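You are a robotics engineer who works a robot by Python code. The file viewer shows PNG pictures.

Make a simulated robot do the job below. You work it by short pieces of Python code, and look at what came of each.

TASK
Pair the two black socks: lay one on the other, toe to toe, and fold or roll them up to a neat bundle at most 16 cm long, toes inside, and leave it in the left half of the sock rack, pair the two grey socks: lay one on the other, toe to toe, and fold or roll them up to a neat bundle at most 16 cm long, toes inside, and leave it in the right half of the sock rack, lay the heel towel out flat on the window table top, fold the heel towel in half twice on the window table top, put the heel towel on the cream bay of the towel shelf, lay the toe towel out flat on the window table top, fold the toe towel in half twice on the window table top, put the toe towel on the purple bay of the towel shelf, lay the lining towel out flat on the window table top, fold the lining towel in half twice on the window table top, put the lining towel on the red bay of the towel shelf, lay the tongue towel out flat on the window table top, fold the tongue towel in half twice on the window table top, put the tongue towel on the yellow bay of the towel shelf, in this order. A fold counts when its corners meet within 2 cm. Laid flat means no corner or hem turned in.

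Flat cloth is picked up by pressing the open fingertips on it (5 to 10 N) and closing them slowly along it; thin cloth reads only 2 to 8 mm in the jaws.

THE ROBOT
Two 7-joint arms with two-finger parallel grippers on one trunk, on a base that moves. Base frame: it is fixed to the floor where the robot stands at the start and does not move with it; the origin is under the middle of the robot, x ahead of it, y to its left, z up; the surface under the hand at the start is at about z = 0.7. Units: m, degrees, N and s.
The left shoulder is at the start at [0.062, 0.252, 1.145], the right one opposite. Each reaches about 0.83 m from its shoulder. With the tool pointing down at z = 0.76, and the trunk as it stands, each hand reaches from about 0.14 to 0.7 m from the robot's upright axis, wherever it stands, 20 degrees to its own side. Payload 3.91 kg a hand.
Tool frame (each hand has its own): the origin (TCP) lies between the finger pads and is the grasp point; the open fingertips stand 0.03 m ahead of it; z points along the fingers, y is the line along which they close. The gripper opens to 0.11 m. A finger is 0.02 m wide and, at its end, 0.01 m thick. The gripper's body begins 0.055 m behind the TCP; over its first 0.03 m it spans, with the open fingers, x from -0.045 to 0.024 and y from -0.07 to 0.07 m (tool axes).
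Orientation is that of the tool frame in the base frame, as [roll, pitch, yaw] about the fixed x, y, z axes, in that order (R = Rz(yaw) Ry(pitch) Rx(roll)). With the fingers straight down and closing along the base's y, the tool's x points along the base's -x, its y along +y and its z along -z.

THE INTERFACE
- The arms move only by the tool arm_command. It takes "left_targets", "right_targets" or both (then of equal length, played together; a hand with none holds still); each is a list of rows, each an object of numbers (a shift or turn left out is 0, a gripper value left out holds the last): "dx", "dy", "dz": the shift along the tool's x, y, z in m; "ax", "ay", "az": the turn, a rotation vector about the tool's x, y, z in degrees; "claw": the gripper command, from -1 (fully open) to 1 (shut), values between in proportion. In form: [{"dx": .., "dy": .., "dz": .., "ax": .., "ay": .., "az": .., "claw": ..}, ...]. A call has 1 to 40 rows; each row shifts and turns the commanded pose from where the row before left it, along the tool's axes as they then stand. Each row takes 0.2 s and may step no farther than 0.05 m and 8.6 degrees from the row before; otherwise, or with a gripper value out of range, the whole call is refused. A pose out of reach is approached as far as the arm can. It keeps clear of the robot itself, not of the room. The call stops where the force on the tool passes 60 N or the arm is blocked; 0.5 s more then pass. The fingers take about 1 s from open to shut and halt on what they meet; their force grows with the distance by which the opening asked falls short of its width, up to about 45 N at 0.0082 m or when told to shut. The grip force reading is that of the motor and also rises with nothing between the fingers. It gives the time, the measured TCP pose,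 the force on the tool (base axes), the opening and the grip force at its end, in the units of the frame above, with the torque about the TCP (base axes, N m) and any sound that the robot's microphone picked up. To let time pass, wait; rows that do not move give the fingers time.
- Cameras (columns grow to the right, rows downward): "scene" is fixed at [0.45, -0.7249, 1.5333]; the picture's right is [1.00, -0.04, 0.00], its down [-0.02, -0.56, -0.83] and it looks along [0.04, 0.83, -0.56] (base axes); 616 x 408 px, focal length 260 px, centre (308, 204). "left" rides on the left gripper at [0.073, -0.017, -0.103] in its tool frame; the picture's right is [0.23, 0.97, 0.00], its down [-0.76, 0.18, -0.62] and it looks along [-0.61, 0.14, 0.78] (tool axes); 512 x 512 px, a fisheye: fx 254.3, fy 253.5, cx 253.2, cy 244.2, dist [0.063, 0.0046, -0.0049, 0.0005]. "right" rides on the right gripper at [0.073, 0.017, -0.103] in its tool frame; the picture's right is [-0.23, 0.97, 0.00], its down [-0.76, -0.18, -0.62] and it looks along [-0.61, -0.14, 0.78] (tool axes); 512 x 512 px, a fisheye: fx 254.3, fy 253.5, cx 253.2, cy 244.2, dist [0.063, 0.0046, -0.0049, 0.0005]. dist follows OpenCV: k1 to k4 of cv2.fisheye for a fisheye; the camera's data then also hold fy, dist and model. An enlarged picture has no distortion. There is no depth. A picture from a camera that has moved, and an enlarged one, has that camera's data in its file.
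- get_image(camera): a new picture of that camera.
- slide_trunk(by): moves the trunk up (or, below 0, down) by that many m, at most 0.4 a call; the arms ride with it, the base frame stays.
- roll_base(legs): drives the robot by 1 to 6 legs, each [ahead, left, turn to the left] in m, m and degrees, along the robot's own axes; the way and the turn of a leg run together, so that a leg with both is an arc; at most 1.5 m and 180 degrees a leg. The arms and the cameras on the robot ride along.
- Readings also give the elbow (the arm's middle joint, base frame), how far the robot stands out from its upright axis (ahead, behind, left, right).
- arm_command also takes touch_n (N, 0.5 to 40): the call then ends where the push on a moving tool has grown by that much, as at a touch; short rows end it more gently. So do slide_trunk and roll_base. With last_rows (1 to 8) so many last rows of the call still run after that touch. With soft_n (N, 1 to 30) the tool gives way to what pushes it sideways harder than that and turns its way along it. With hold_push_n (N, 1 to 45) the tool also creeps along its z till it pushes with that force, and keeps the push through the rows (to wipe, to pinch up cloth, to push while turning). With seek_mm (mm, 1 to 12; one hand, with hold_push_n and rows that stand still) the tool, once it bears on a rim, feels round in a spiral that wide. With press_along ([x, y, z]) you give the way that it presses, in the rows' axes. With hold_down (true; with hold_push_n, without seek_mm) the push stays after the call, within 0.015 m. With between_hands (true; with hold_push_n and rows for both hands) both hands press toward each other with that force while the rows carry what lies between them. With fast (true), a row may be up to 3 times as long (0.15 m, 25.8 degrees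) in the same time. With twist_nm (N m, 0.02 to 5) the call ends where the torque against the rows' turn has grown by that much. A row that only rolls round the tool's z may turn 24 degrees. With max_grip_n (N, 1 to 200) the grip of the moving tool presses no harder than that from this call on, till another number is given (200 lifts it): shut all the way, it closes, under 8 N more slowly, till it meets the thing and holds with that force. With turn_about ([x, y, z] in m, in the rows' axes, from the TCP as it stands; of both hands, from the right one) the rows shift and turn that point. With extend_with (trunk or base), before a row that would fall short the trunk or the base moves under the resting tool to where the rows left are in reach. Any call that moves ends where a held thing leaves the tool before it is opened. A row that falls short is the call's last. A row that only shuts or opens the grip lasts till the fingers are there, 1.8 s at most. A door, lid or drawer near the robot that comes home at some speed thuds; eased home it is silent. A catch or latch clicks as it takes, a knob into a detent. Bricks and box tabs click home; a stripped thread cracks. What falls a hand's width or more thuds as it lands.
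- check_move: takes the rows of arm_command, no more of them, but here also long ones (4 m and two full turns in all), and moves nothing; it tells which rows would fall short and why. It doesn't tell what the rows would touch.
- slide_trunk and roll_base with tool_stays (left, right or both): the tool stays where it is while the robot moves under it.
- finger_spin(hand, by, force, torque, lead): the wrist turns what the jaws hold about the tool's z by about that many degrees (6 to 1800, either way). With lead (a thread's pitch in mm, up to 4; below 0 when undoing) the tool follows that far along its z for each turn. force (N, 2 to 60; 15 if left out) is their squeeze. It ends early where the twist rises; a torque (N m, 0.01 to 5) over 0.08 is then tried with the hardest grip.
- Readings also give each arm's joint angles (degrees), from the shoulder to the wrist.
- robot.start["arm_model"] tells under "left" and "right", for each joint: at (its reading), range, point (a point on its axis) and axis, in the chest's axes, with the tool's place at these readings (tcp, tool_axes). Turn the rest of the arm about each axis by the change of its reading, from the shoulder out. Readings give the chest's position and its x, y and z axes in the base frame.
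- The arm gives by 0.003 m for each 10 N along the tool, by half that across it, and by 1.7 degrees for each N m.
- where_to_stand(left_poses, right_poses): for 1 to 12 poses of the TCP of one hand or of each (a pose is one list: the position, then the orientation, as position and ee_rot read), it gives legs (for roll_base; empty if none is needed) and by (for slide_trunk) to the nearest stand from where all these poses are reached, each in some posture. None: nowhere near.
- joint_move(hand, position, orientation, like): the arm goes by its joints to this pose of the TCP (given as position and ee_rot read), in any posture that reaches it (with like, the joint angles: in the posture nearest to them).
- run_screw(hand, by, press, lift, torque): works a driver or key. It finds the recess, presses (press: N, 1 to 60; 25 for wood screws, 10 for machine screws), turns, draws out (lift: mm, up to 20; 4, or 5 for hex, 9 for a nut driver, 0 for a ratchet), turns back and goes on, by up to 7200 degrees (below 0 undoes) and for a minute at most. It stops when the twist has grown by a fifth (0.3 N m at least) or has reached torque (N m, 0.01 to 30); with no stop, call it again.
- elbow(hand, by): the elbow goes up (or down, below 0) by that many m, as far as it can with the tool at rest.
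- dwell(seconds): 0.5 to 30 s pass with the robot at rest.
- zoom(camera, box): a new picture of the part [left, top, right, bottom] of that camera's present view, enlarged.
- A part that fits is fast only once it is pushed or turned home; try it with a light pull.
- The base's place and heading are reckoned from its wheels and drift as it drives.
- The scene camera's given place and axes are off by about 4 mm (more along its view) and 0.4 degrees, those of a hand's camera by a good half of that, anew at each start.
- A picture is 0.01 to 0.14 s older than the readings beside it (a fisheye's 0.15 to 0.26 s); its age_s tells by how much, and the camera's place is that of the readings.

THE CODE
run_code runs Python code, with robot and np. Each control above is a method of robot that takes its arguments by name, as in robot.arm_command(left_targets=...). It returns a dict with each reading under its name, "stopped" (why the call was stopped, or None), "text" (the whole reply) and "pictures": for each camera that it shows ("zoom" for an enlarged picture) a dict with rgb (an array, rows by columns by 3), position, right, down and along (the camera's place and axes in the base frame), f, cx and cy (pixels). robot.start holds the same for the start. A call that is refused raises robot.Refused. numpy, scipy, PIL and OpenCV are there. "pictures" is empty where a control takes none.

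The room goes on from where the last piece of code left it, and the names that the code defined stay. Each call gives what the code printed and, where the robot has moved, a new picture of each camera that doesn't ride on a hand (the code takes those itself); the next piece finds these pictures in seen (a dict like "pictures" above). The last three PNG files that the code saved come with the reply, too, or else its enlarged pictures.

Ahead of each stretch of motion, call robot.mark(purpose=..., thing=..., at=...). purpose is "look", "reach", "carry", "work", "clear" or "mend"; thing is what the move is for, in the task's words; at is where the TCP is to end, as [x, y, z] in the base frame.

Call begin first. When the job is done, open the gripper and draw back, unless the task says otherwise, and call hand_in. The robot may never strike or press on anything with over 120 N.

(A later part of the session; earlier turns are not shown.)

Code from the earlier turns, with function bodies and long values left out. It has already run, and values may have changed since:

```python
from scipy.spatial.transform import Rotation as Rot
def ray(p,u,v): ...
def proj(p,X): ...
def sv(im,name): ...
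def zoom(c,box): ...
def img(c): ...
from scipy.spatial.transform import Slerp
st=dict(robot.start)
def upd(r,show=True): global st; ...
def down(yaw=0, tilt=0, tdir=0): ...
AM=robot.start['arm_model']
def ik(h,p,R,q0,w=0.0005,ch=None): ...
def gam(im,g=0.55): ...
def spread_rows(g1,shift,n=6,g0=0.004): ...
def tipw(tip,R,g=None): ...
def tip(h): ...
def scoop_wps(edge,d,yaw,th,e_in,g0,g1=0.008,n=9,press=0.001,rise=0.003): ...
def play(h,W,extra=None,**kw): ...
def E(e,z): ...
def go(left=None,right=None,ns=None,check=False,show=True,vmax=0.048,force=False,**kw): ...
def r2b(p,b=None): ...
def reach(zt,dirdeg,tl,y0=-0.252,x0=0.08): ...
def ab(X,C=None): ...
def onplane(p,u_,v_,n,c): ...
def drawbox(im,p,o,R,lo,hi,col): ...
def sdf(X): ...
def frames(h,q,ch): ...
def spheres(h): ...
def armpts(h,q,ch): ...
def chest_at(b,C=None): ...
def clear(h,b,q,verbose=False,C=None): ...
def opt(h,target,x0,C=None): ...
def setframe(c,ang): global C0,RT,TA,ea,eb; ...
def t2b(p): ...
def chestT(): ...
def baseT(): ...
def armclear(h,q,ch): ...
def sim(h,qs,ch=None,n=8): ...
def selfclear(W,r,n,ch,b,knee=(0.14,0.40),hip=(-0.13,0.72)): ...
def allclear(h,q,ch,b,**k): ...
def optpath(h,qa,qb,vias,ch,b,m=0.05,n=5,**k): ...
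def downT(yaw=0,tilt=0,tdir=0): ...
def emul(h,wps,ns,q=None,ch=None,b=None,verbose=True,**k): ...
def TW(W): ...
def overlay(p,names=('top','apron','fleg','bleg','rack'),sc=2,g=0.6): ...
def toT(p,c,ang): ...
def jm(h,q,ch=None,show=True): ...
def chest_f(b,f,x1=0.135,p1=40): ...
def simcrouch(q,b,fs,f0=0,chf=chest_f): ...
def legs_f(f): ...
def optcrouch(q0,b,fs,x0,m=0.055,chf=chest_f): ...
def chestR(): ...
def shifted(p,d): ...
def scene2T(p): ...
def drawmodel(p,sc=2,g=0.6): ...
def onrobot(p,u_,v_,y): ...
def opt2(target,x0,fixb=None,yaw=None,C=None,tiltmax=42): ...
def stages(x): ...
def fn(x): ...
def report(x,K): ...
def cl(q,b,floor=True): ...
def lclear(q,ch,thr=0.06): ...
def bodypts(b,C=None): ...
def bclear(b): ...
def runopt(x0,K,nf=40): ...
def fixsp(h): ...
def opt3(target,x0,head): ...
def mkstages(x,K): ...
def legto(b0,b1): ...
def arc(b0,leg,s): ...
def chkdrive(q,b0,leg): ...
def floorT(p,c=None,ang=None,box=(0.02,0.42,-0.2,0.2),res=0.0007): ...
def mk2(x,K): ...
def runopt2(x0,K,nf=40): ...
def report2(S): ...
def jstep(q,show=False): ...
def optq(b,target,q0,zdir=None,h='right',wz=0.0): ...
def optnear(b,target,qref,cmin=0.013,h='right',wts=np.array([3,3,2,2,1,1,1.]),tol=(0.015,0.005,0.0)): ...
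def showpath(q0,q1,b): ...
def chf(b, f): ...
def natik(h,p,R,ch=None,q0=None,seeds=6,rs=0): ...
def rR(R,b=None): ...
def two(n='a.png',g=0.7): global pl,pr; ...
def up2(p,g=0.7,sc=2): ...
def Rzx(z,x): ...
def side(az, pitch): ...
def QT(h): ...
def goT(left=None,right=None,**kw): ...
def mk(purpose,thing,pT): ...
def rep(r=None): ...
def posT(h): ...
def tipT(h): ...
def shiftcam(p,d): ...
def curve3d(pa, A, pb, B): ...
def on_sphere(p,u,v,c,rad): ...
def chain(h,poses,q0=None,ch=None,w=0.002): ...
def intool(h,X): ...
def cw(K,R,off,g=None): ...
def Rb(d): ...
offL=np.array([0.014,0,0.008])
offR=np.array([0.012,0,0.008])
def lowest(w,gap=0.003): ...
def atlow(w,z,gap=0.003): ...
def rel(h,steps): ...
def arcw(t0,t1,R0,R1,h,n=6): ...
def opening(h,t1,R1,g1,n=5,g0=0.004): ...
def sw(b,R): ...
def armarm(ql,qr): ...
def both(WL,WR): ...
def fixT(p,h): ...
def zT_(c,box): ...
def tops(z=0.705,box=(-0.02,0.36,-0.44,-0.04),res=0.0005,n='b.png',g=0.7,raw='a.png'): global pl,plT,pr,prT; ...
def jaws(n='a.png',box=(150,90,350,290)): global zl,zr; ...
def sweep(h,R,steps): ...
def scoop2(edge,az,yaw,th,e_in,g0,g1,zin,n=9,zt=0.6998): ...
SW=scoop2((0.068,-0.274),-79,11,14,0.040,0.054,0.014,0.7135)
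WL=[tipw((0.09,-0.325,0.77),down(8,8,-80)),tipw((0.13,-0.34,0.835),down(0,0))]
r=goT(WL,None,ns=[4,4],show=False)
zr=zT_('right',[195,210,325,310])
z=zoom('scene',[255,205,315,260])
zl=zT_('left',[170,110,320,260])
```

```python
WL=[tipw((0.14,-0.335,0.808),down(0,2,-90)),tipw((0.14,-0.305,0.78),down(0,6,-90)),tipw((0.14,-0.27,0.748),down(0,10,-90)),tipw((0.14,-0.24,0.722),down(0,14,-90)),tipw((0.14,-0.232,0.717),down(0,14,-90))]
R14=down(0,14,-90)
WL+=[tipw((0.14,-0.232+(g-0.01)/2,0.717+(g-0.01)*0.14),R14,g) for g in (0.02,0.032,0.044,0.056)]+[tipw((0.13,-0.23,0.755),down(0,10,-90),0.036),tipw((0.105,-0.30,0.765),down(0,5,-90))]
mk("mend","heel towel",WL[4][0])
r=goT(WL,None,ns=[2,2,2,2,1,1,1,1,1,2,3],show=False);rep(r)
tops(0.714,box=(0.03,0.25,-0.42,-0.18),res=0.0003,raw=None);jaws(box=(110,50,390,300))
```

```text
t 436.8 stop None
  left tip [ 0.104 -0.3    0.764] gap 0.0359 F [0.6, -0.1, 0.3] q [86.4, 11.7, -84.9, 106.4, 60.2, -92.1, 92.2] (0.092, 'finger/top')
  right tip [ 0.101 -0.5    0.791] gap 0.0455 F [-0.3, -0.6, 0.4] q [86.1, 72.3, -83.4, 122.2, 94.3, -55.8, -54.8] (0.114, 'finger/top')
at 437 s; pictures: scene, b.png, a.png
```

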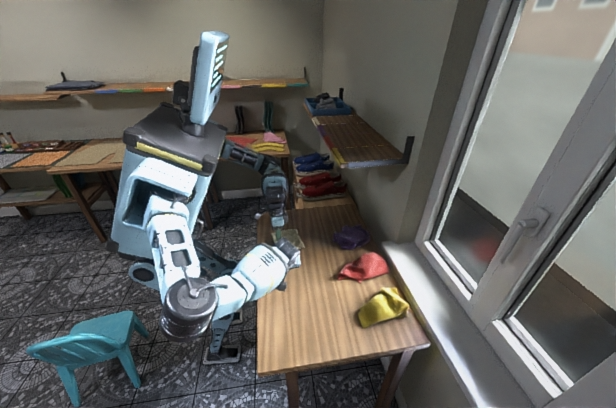

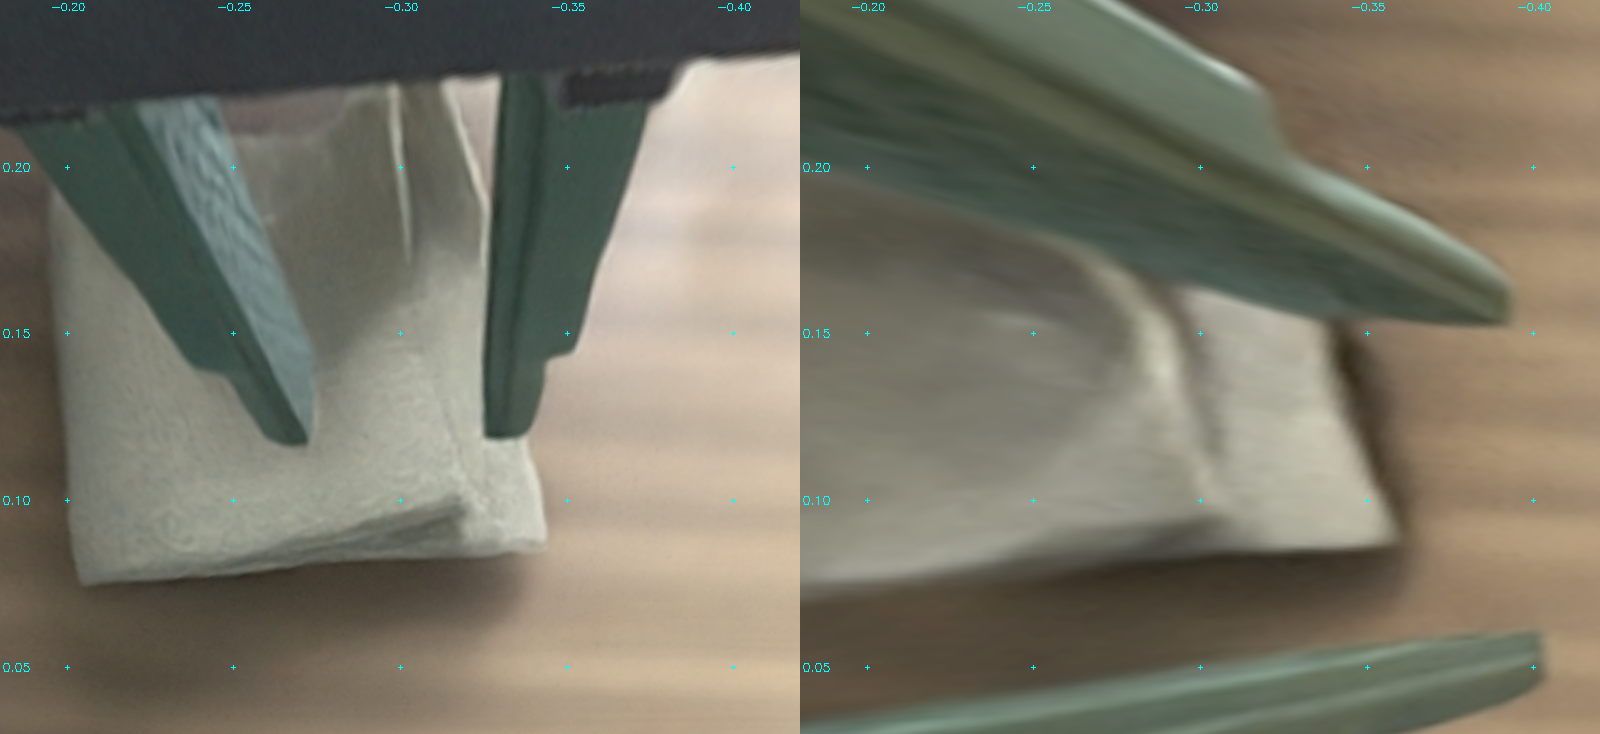

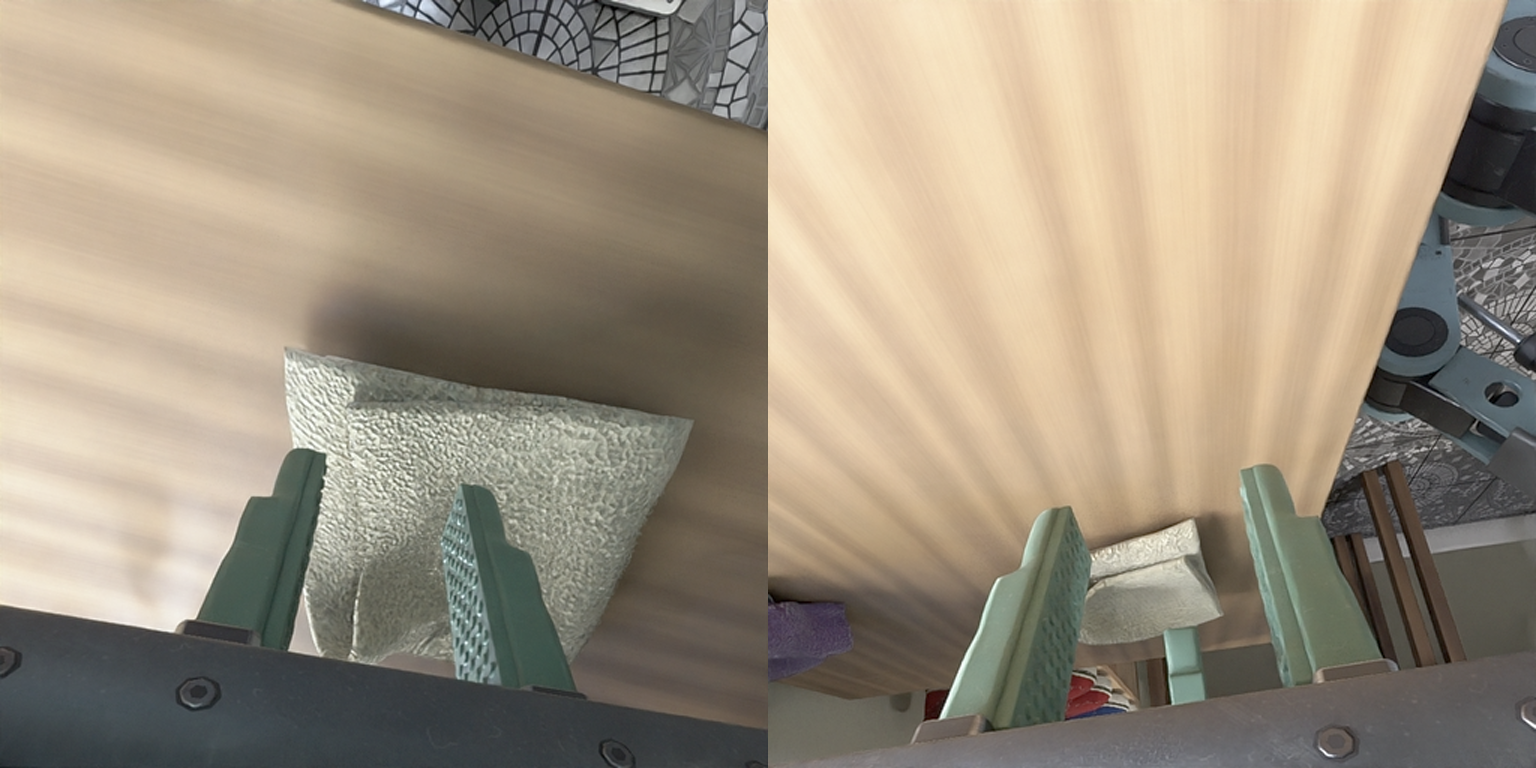

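```python
Rf=down(-90,14,180)
WL=[tipw((0.15,-0.27,0.775),down(-45,8,180),0.056),tipw((0.185,-0.255,0.77),Rf)]
mk("mend","heel towel",WL[-1][0])
r=goT(WL,None,ns=[5,5],show=False);rep(r)
tops(0.716,box=(0.03,0.27,-0.40,-0.16),res=0.0003)
```

```text
t 439.5 stop None
  left tip [ 0.185 -0.256  0.771] gap 0.0557 F [0.3, 0.2, -0.2] q [96.3, 12.0, -86.8, 82.5, 83.3, -90.5, -18.9] (0.093, 'finger/top')
  right tip [ 0.101 -0.5    0.79 ] gap 0.0455 F [-0.8, -0.7, -0.2] q [86.0, 72.2, -83.5, 122.1, 94.3, -55.7, -54.9] (0.113, 'finger/top')
at 440 s; pictures: scene, b.png, a.png
```

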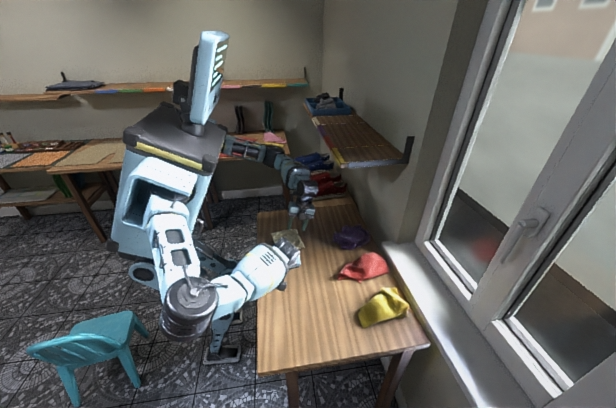

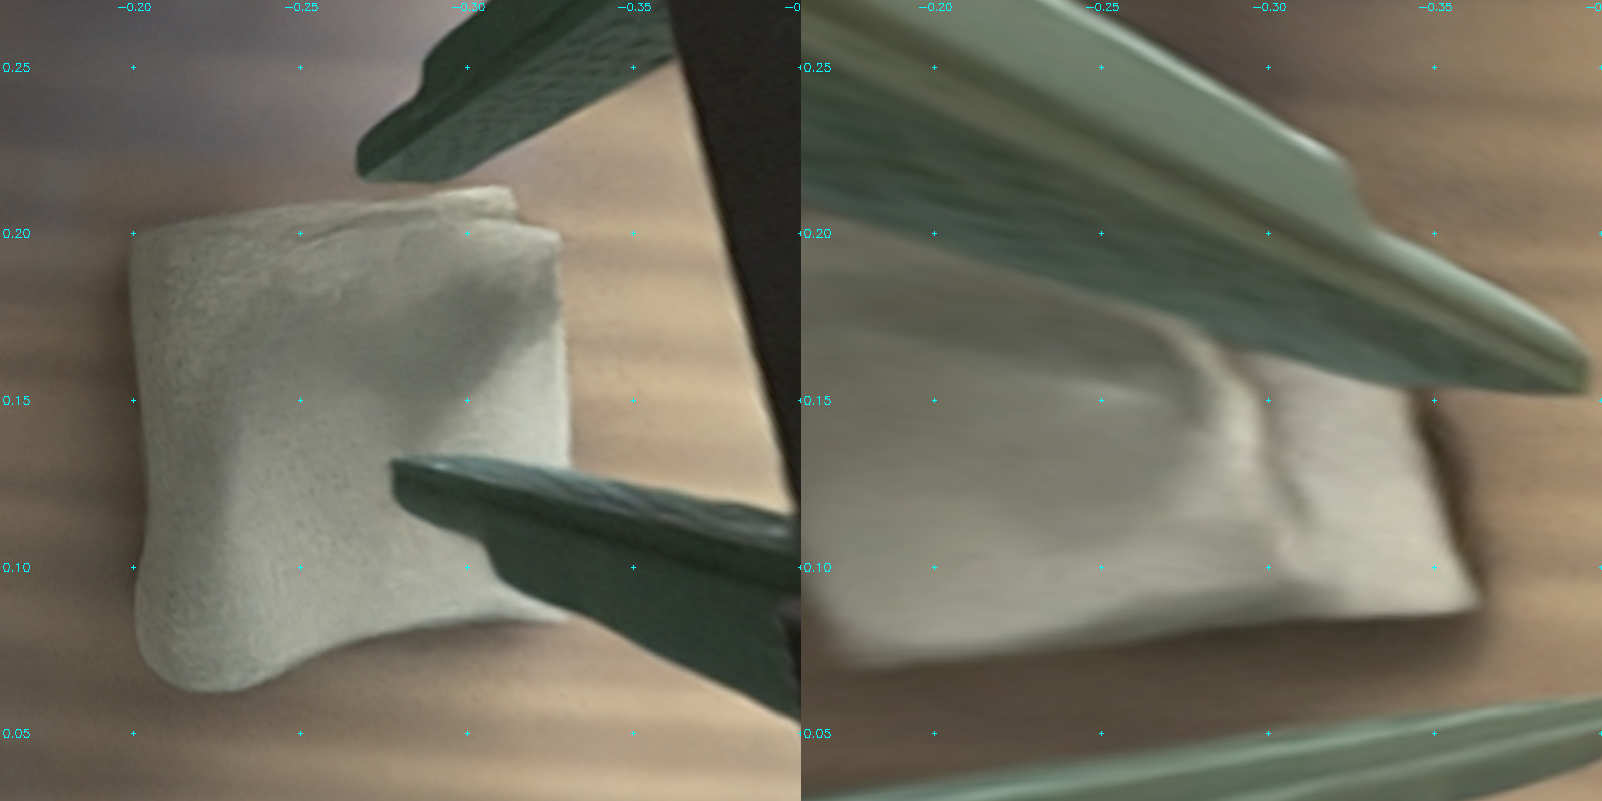

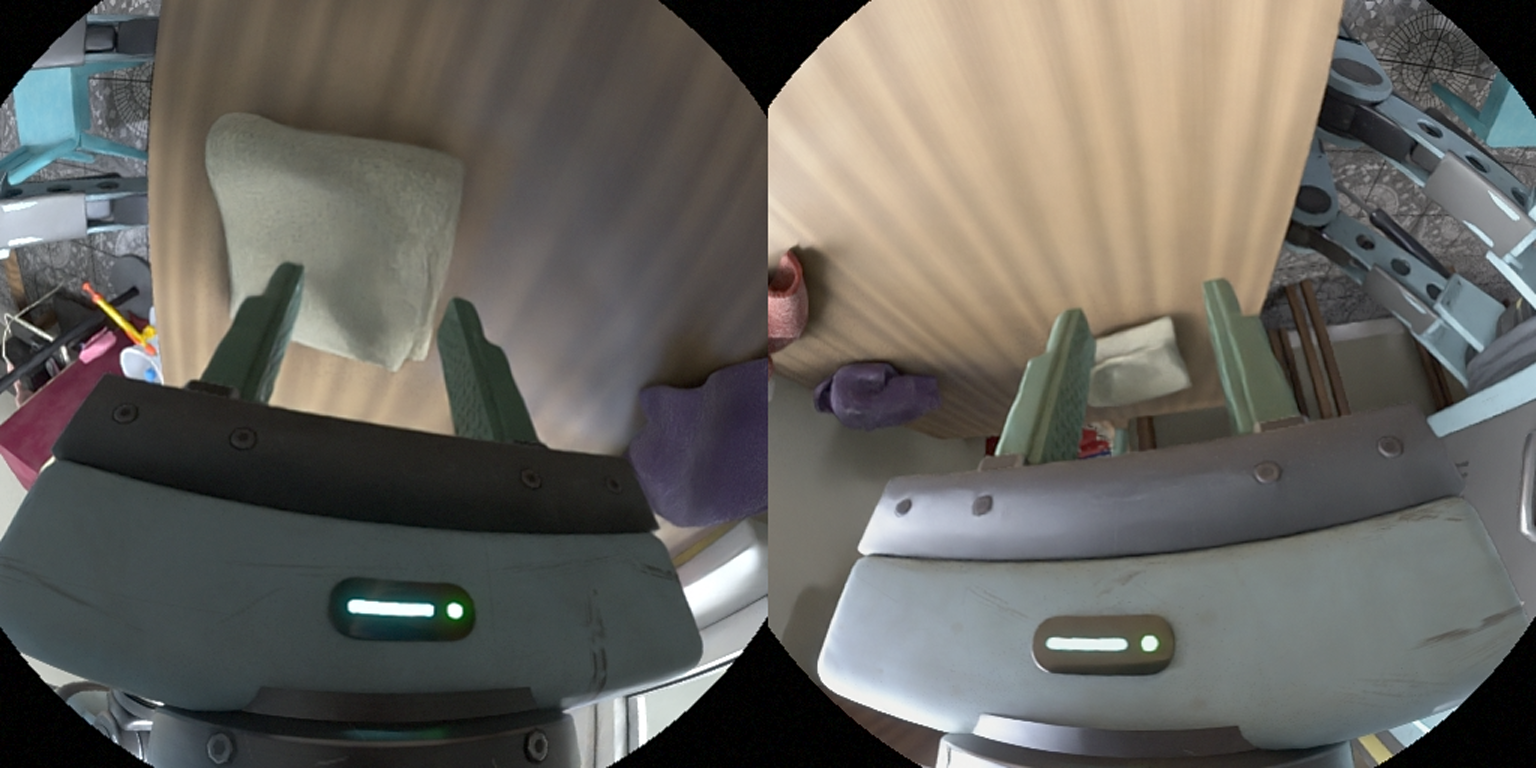

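```python
SW=scoop2((0.209,-0.258),187,-83,14,0.040,0.056,0.014,0.7135)
r=goT([SW[0]],None,ns=[4],show=False);rep(r)
r=goT(SW[1:]+[SW[-1][:2]+(0.0,)],None,ns=[1]*10,show=False);rep(r)
if st['left_finger_gap']>0.008:
    R0_=down(-90,0)
    r=goT([tipw((0.155,-0.26,0.78),down(-86,6,187)),tipw((0.14,-0.27,0.86),R0_)],None,ns=[4,4],show=False);rep(r)
jaws(box=(90,50,420,330))
```

```text
t 440.7 stop None
  left tip [ 0.197 -0.259  0.709] gap 0.0556 F [-0.5, 0.2, 5.3] q [90.9, 9.6, -88.0, 73.6, 79.0, -84.8, -18.0] (0.032, 'finger/top')
  right tip [ 0.101 -0.5    0.791] gap 0.0455 F [0.6, -0.2, 0.0] q [86.0, 72.2, -83.5, 122.1, 94.3, -55.7, -54.9] (0.113, 'finger/top')
t 443.4 stop None
  left tip [ 0.175 -0.262  0.714] gap 0.0089 F [-0.2, 0.0, 7.6] q [90.4, 10.8, -88.1, 79.0, 78.1, -85.3, -13.9] (0.036, 'finger/top')
  right tip [ 0.101 -0.5    0.79 ] gap 0.0455 F [0.3, -0.1, -0.1] q [86.0, 72.2, -83.5, 122.1, 94.3, -55.7, -54.9] (0.113, 'finger/top')
t 445.5 stop None
  left tip [ 0.142 -0.268  0.855] gap 0.0083 F [0.4, -1.2, -0.5] q [103.3, 14.1, -85.3, 106.4, 77.9, -95.1, 2.6] (0.136, 'fore/shelf')
  right tip [ 0.101 -0.5    0.79 ] gap 0.0455 F [-0.3, 0.1, 0.3] q [85.9, 72.2, -83.5, 122.1, 94.3, -55.7, -54.9] (0.114, 'finger/top')
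at 446 s; pictures: scene, a.png
```

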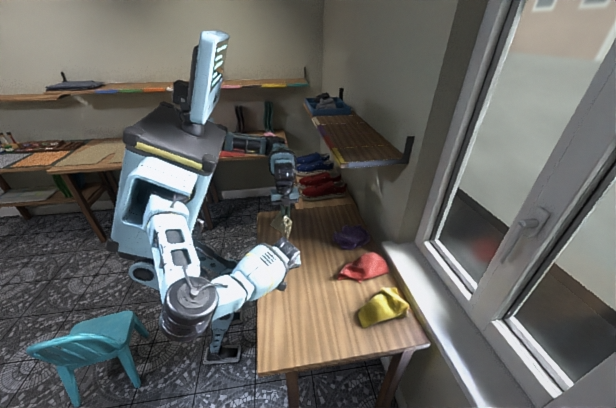

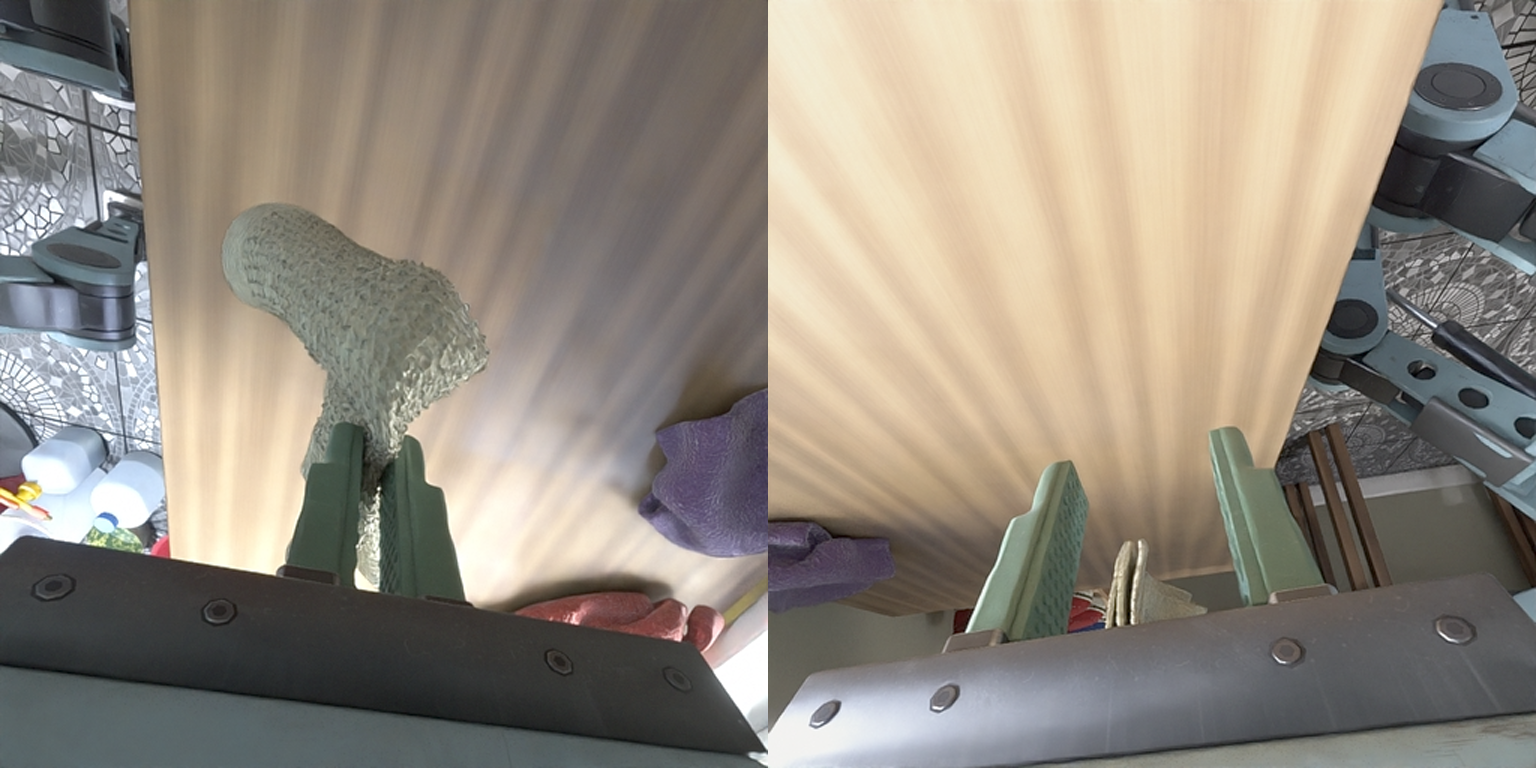

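```python
zr0=zT_('right',[205,225,305,305]);
rows=[dict(dy=0.025)]+[dict(dy=s*0.05) for s in(-1,1,-1,1,-1)]+[dict(dy=0.025),dict(dy=0.0)]
r=upd(robot.arm_command(left_targets=rows,fast=True),False);rep(r)
zr=zT_('right',[205,225,305,305]);sv(np.hstack([up2(zr0,0.9,1.5),up2(zr,0.9,1.5)]),'b.png')
zl=zT_('left',[130,90,350,300]);sv(up2(zl,0.8,1.5),'a.png')
```

```text
t 447.7 stop None
  left tip [ 0.144 -0.269  0.857] gap 0.0083 F [0.4, 0.1, -0.7] q [103.2, 14.3, -84.8, 106.6, 77.5, -95.4, 2.2] (0.136, 'fore/shelf')
  right tip [ 0.101 -0.5    0.79 ] gap 0.0455 F [-0.1, 0.0, -0.6] q [86.0, 72.2, -83.5, 122.1, 94.3, -55.7, -54.9] (0.114, 'finger/top')
at 449 s; pictures: scene, b.png, a.png
```

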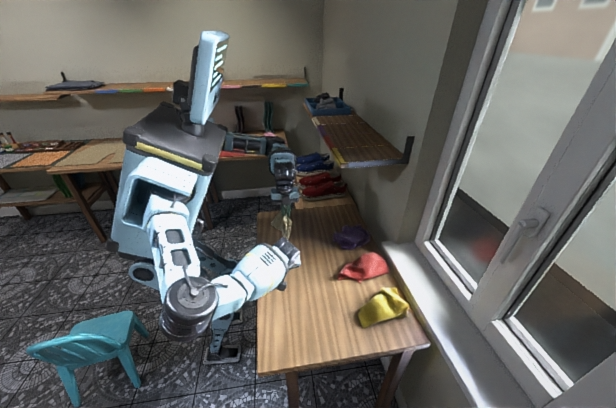

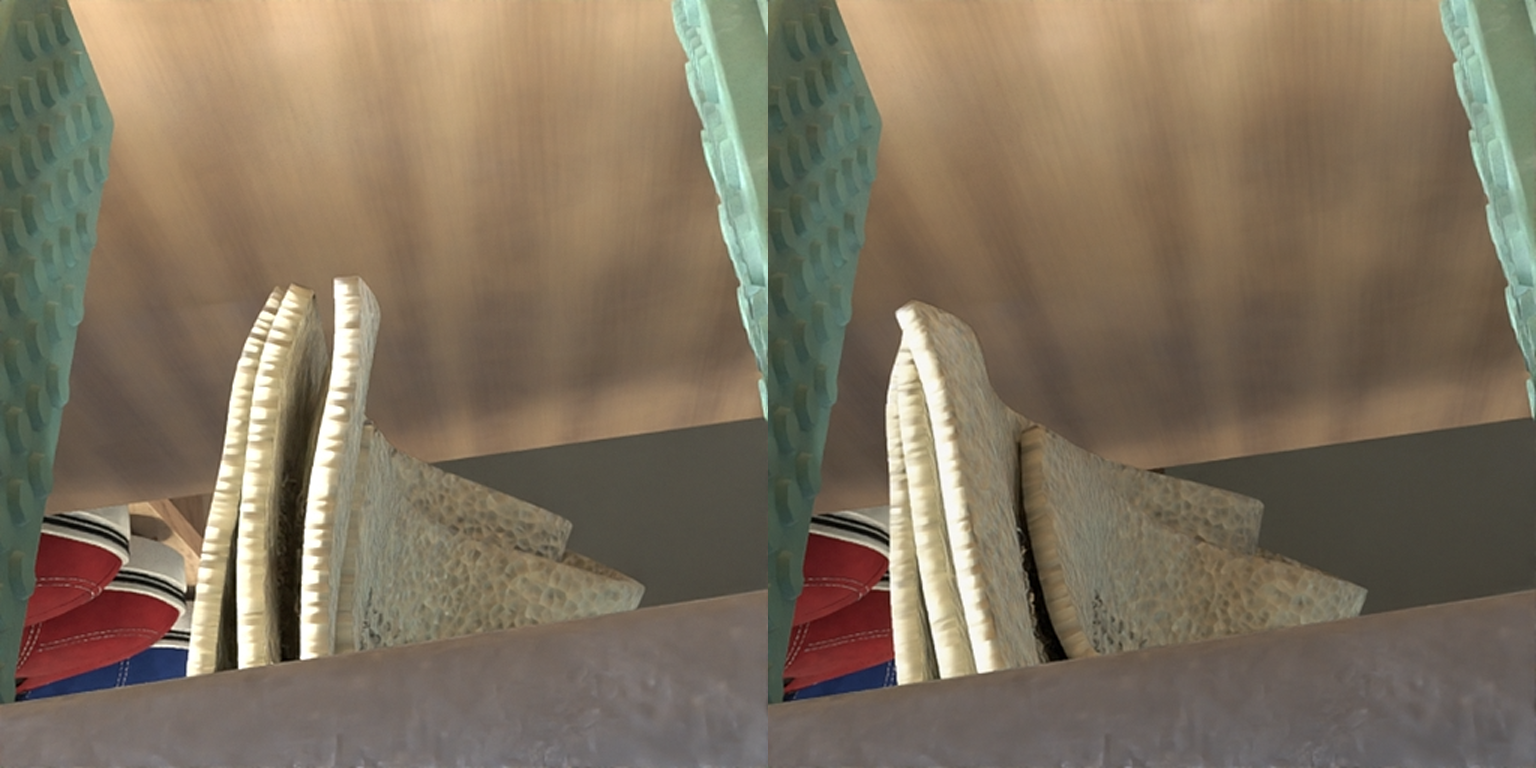

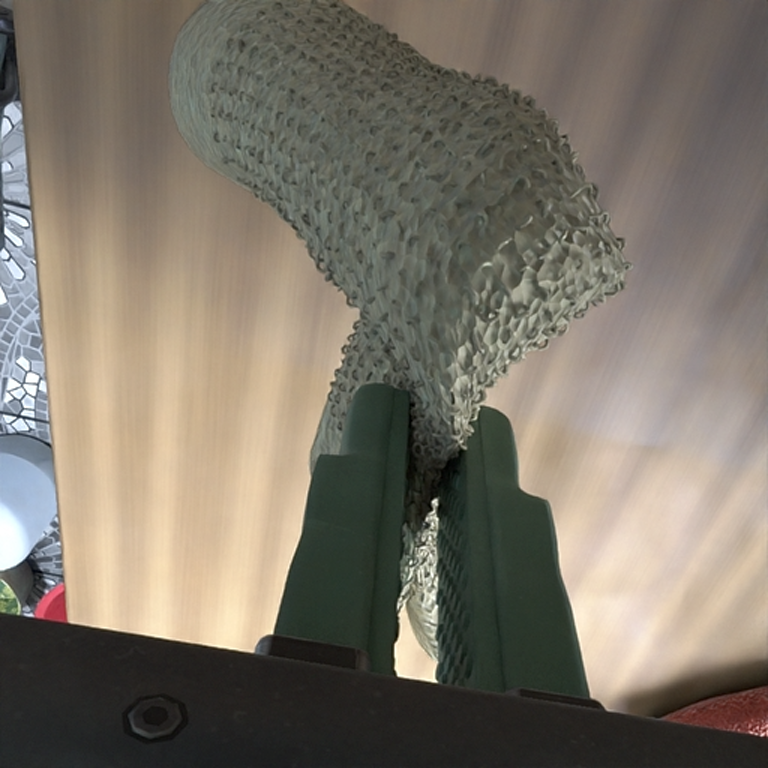

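```python
def on_b(p,u,v,b_):
    o,d=ray(p,u,v);return o+d*(b_-o[1])/d[1]
L4=on_b(zr,(1035-768)/1.5,428/1.5,-0.315);L3=on_b(zr,(905-768)/1.5,305/1.5,-0.345);print(L4,L3)
zr_prev=zr;t0=tipT('left');t1=np.array([0.20,-0.22,1.04])
L4n=L4+t1-t0;Rr=side(80,35)
pg=L4n-Rr.apply([0.0,0,0.004]);ps=pg-Rr.apply([0,0,0.075]);print(ps)
WL=[tipw(t0+(t1-t0)*0.6,QT('left')),tipw(t1,QT('left'))]
WR=[tipw((0.14,-0.44,0.87),side(88,-10),0.03),(ps,Rr)]
chain('right',WR+[(pg,Rr)]);both(WL,WR);goT(WL,WR,ns=[5,5],check=True)
```

```text
[ 0.13444713 -0.315       0.77294169] [ 0.14966995 -0.345       0.75819858]
[ 0.17946257 -0.32987195  0.91062892]
right [ 0.139 -0.47   0.875] 0.002 [ 33.  49. -18. 107. 126. -66. -82.] (0.098, 'cam/top')
right [ 0.179 -0.33   0.911] 0.0 [ 32.   6. -12.  92. 133. -69. -98.] (0.028, 'fore/top')
right [ 0.19  -0.269  0.954] 0.0 [ 35.   1. -18.  95. 127. -61. -95.] (0.042, 'fore/top')
0.0 0.0 (0.252, 'finger', 'finger') [ 113.   17.  -76.  104.   89. -104.   -3.] [  55.   66.  -54.  107.  151.  -51. -101.]
0.0 0.0 (0.189, 'finger', 'finger') [ 120.   18.  -71.   98.   95. -109.   -8.] [  41.   26.  -38.   92.  164.  -57. -121.]
[7, 6] every row is in reach
at 451 s; pictures: scene
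```

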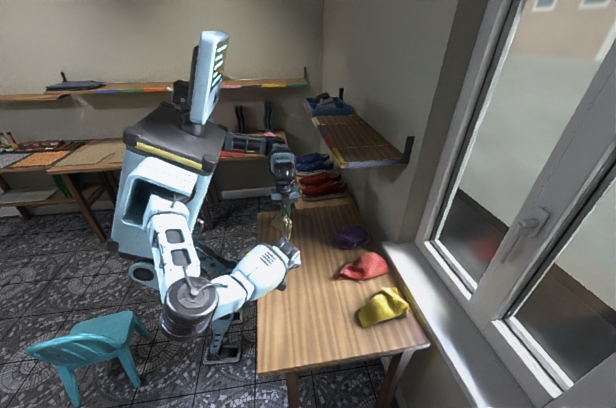

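```python
import time
rep()
two('a.png')
ps_=img('scene'); sv(up2(ps_,0.8,2),'b.png')
zs=zoom('scene',[200,60,380,200]); sv(up2(zs,0.8,1.5),'c.png')
```

```text
t 447.7 stop None
  left tip [ 0.144 -0.269  0.857] gap 0.0083 F [0.4, 0.1, -0.7] q [103.2, 14.3, -84.8, 106.6, 77.5, -95.4, 2.2] (0.136, 'fore/shelf')
  right tip [ 0.101 -0.5    0.79 ] gap 0.0455 F [-0.1, 0.0, -0.6] q [86.0, 72.2, -83.5, 122.1, 94.3, -55.7, -54.9] (0.114, 'finger/top')
at 451 s; pictures: a.png, b.png, c.png
```

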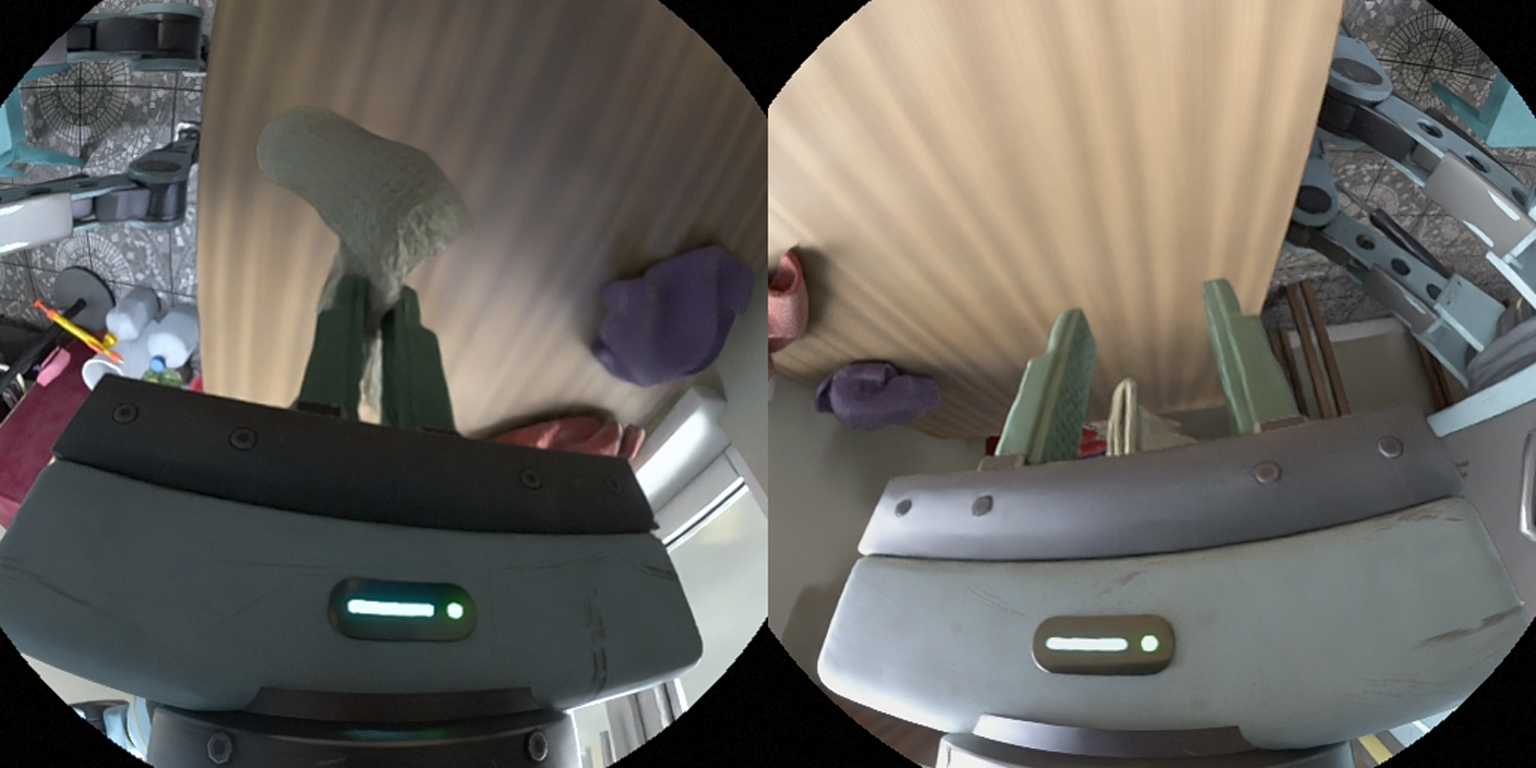

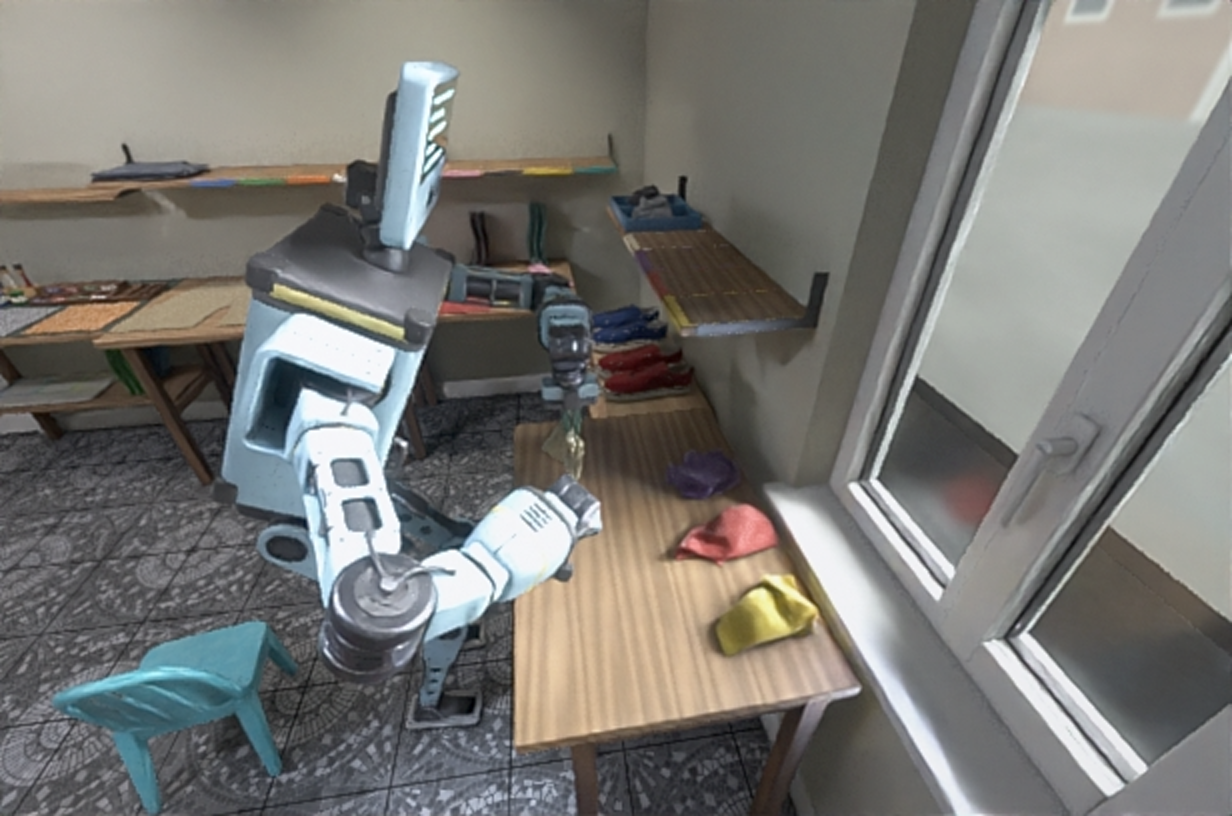

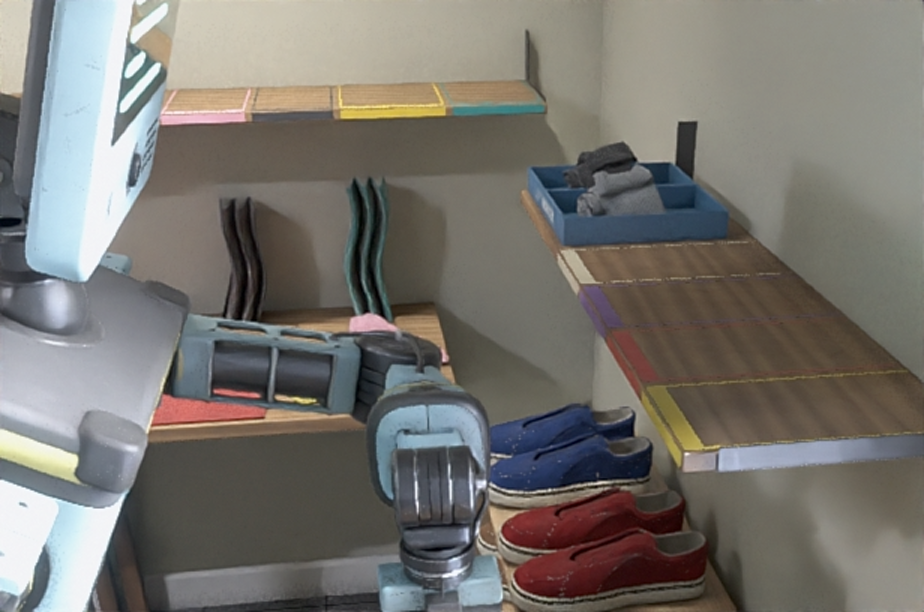

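```python
print(offL,offR)
L4=np.array([0.134,-0.315,0.773]);L3=np.array([0.150,-0.345,0.758])
t0=tipT('left');R0=QT('left')
for t1,yw,az,pit in [((0.20,-0.22,1.04),-120,55,30),((0.20,-0.24,1.04),-120,50,25),((0.21,-0.24,1.03),-125,50,25),((0.21,-0.24,1.05),-115,55,25)]:
    R1=down(yw);dR=R1*R0.inv();K=np.array(t1)+dR.apply(L4-t0);print('K',K.round(3),(np.array(t1)+dR.apply(L3-t0)).round(3))
    Rr=side(az,pit)
    ql=chain('left',[tipw(t1,R1)])
    qr=chain('right',[cw(K,Rr,np.array([0.013,0,0.007+0.06])),cw(K,Rr,np.array([0.013,0,0.007]))])
    print(armarm(ql,qr))
```

```text
[0.014 0.    0.008] [0.012 0.    0.008]
K [ 0.169 -0.255  0.956] [ 0.168 -0.289  0.941]
left [ 0.2  -0.22  1.07] 0.0 [131.  20. -85.  98. 104. -98. -40.] (0.083, 'body/shelf')
right [ 0.132 -0.308  0.934] 0.001 [ 30.  32. -45. 117.  15.  26.  11.] (0.072, 'fore/top')
right [ 0.162 -0.265  0.964] 0.0 [ 33.  21. -41. 115.  -6.  17.  30.] (0.073, 'fore/top')
(0.118, 'finger', 'finger')
K [ 0.169 -0.275  0.956] [ 0.168 -0.309  0.941]
left [ 0.2  -0.24  1.07] 0.0 [130.  17. -85.  95. 104. -98. -39.] (0.078, 'body/shelf')
right [ 0.126 -0.326  0.939] 0.0 [ 25.  34. -40. 124.  19.  17.   5.] (0.093, 'fore/top')
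right [ 0.161 -0.284  0.965] 0.0 [ 30.  23. -39. 121.  -2.   9.  25.] (0.087, 'fore/top')
(0.109, 'finger', 'finger')
K [ 0.176 -0.272  0.946] [ 0.172 -0.306  0.931]
left [ 0.21 -0.24  1.06] 0.0 [129.  16. -84.  94. 102. -98. -46.] (0.077, 'body/shelf')
right [ 0.133 -0.323  0.929] 0.0 [ 28.  35. -44. 121.  26.  20.  -1.] (0.083, 'fore/top')
right [ 0.168 -0.281  0.955] 0.0 [ 31.  23. -39. 118.  -3.  11.  25.] (0.08, 'fore/top')
(0.116, 'finger', 'finger')
K [ 0.182 -0.278  0.966] [ 0.184 -0.312  0.951]
left [ 0.21 -0.24  1.08] 0.0 [132.  16. -85.  92. 105. -98. -36.] (0.074, 'body/shelf')
right [ 0.144 -0.332  0.949] 0.0 [ 32.  38. -43. 122.  19.  19.  13.] (0.098, 'fore/top')
right [ 0.175 -0.287  0.975] 0.0 [ 37.  27. -41. 119.  -6.  11.  36.] (0.087, 'fore/top')
(0.111, 'finger', 'finger')
at 451 s; pictures: none, as the robot has not moved
```

```python
t1=np.array((0.20,-0.24,1.05));R1=down(-120);dR=R1*R0.inv();K=t1+dR.apply(L4-t0)
Rr=side(52,25)
psd=cw(K,Rr,np.array([0.013,0,0.007+0.06]),0.03)
sl=Slerp([0,1],Rot.concatenate([QT('right'),Rr]))
print(posT('right'),psd[0])
WR=[(np.array([0.11,-0.44,0.89]),sl(0.5),0.03),psd]
sl2=Slerp([0,1],Rot.concatenate([R0,R1]))
WL=[tipw((t0+t1)/2+[0,0,0.02],sl2(0.5)),tipw(t1,R1)]
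def dense(h,W,n=5):
    out=[];p,R=posT(h),QT(h)
    for w in W:
        s=Slerp([0,1],Rot.concatenate([R,w[1]]))
        for i in range(1,n+1): out.append((p+(w[0]-p)*i/n,s(i/n)))
        p,R=w[0],w[1]
    return out
chain('right',dense('right',WR));goT(WL,WR,ns=[5,5],check=True)
```

```text
[ 0.10234158 -0.5147998   0.8162    ] [ 0.12798692 -0.32723071  0.94935218]
right [ 0.104 -0.5    0.831] 0.002 [ 40.  64. -30. 124.  90. -67. -56.] (0.125, 'finger/top')
right [ 0.105 -0.485  0.846] 0.0 [ 30.  58. -18. 125.  91. -65. -58.] (0.137, 'finger/top')
right [ 0.107 -0.47   0.86 ] 0.0 [ 25.  56. -13. 126.  94. -59. -59.] (0.136, 'cam/top')
right [ 0.108 -0.455  0.875] 0.0 [ 20.  52.  -9. 128.  97. -53. -62.] (0.131, 'cam/top')
right [ 0.11 -0.44  0.89] 0.0 [ 17.  47.  -7. 129.  99. -49. -65.] (0.126, 'cam/top')
right [ 0.114 -0.417  0.902] 0.0 [ 16.  41.  -8. 129. 100. -43. -67.] (0.119, 'cam/top')
right [ 0.117 -0.395  0.914] 0.0 [ 14.  35. -10. 129. 101. -39. -72.] (0.107, 'cam/top')
right [ 0.121 -0.372  0.926] 0.0 [ 14.  27. -12. 129. 104. -35. -78.] (0.112, 'cam/top')
right [ 0.124 -0.35   0.937] 0.0 [ 12.  18. -13. 127. 108. -34. -86.] (0.103, 'fore/top')
right [ 0.128 -0.327  0.949] 0.0 [ 11.   8. -15. 125. 113. -34. -96.] (0.094, 'fore/top')
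[6, 6] every row is in reach
at 451 s; pictures: scene
```

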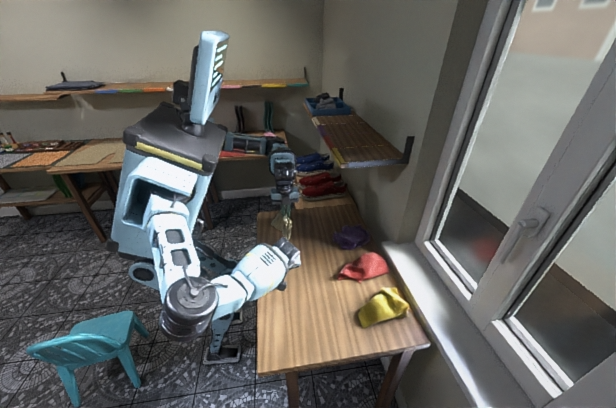

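```python
ql=np.array(st['left_joint angles']);qr=np.array(st['right_joint angles'])
for a_,b_ in zip(dense('left',WL),dense('right',WR)+[]):
    ql,e1=ik('left',a_[0],a_[1],ql,ch=chestT());qr,e2=ik('right',b_[0],b_[1],qr,ch=chestT());print(e1,e2,armarm(ql,qr),qr.round(),armclear('right',qr,chestT())[:2],armclear('left',ql,chestT())[:2])
print(AM['right']['range'])
```

```text
0.0 0.0 (0.202, 'body', 'body') [ 84.  75. -82. 124. 100. -47. -58.] (0.127, 'finger/top') (0.129, 'fore/shelf')
0.0 0.0 (0.207, 'body', 'body') [ 81.  76. -81. 125. 106. -38. -63.] (0.14, 'finger/top') (0.125, 'fore/shelf')
0.0 0.0 (0.214, 'body', 'body') [ 77.  78. -79. 126. 115. -30. -70.] (0.136, 'cam/top') (0.122, 'fore/shelf')
0.0 0.0 (0.219, 'finger', 'finger') [ 70.  78. -75. 128. 127. -22. -82.] (0.131, 'cam/top') (0.114, 'body/shelf')
0.0 0.0 (0.214, 'finger', 'finger') [ 57.  76. -63. 129. 143. -17. -98.] (0.125, 'cam/top') (0.104, 'body/shelf')
0.0 0.0 (0.203, 'finger', 'finger') [  42.   70.  -49.  129.  151.  -14. -108.] (0.118, 'cam/top') (0.097, 'body/shelf')
0.0 0.0 (0.193, 'finger', 'finger') [  32.   61.  -39.  129.  153.  -13. -114.] (0.112, 'cam/top') (0.092, 'body/shelf')
0.0 0.0 (0.182, 'finger', 'finger') [  26.   50.  -34.  129.  153.  -13. -119.] (0.109, 'cam/top') (0.087, 'body/shelf')
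0.0 0.0 (0.174, 'finger', 'finger') [  22.   38.  -31.  127.  153.  -15. -124.] (0.108, 'cam/top') (0.084, 'body/shelf')
0.0 0.0 (0.166, 'finger', 'finger') [  19.   26.  -29.  125.  152.  -18. -129.] (0.095, 'fore/top') (0.084, 'body/shelf')
[[-66.0, 170.0], [-23.0, 147.0], [-147.0, 147.0], [2.0, 144.0], [-164.0, 164.0], [-115.0, 115.0], [-172.0, 172.0]]
at 451 s; pictures: none, as the robot has not moved
```

```python
mk('mend','heel towel',psd[0])
r=goT(WL,WR,ns=[5,5],show=False);rep(r)
two('a.png')
zr1=zT_('right',[150,90,350,290]); sv(up2(zr1,0.7,1.5),'b.png')
print('K pred',K.round(3),proj(zr1,K))
```

```text
t 453.9 stop None
  left tip [ 0.199 -0.241  1.049] gap 0.0083 F [0.4, 0.1, -0.4] q [129.1, 16.4, -80.9, 94.8, 102.7, -101.4, -38.5] (0.085, 'body/shelf')
  right tip [ 0.146 -0.306  0.96 ] gap 0.0305 F [-0.2, -1.1, -0.4] q [17.4, 23.2, -26.9, 125.2, 140.7, -18.6, -118.9] (0.095, 'fore/top')
K pred [ 0.169 -0.275  0.966] [242.27180605 231.10946818]
at 454 s; pictures: scene, a.png, b.png
```

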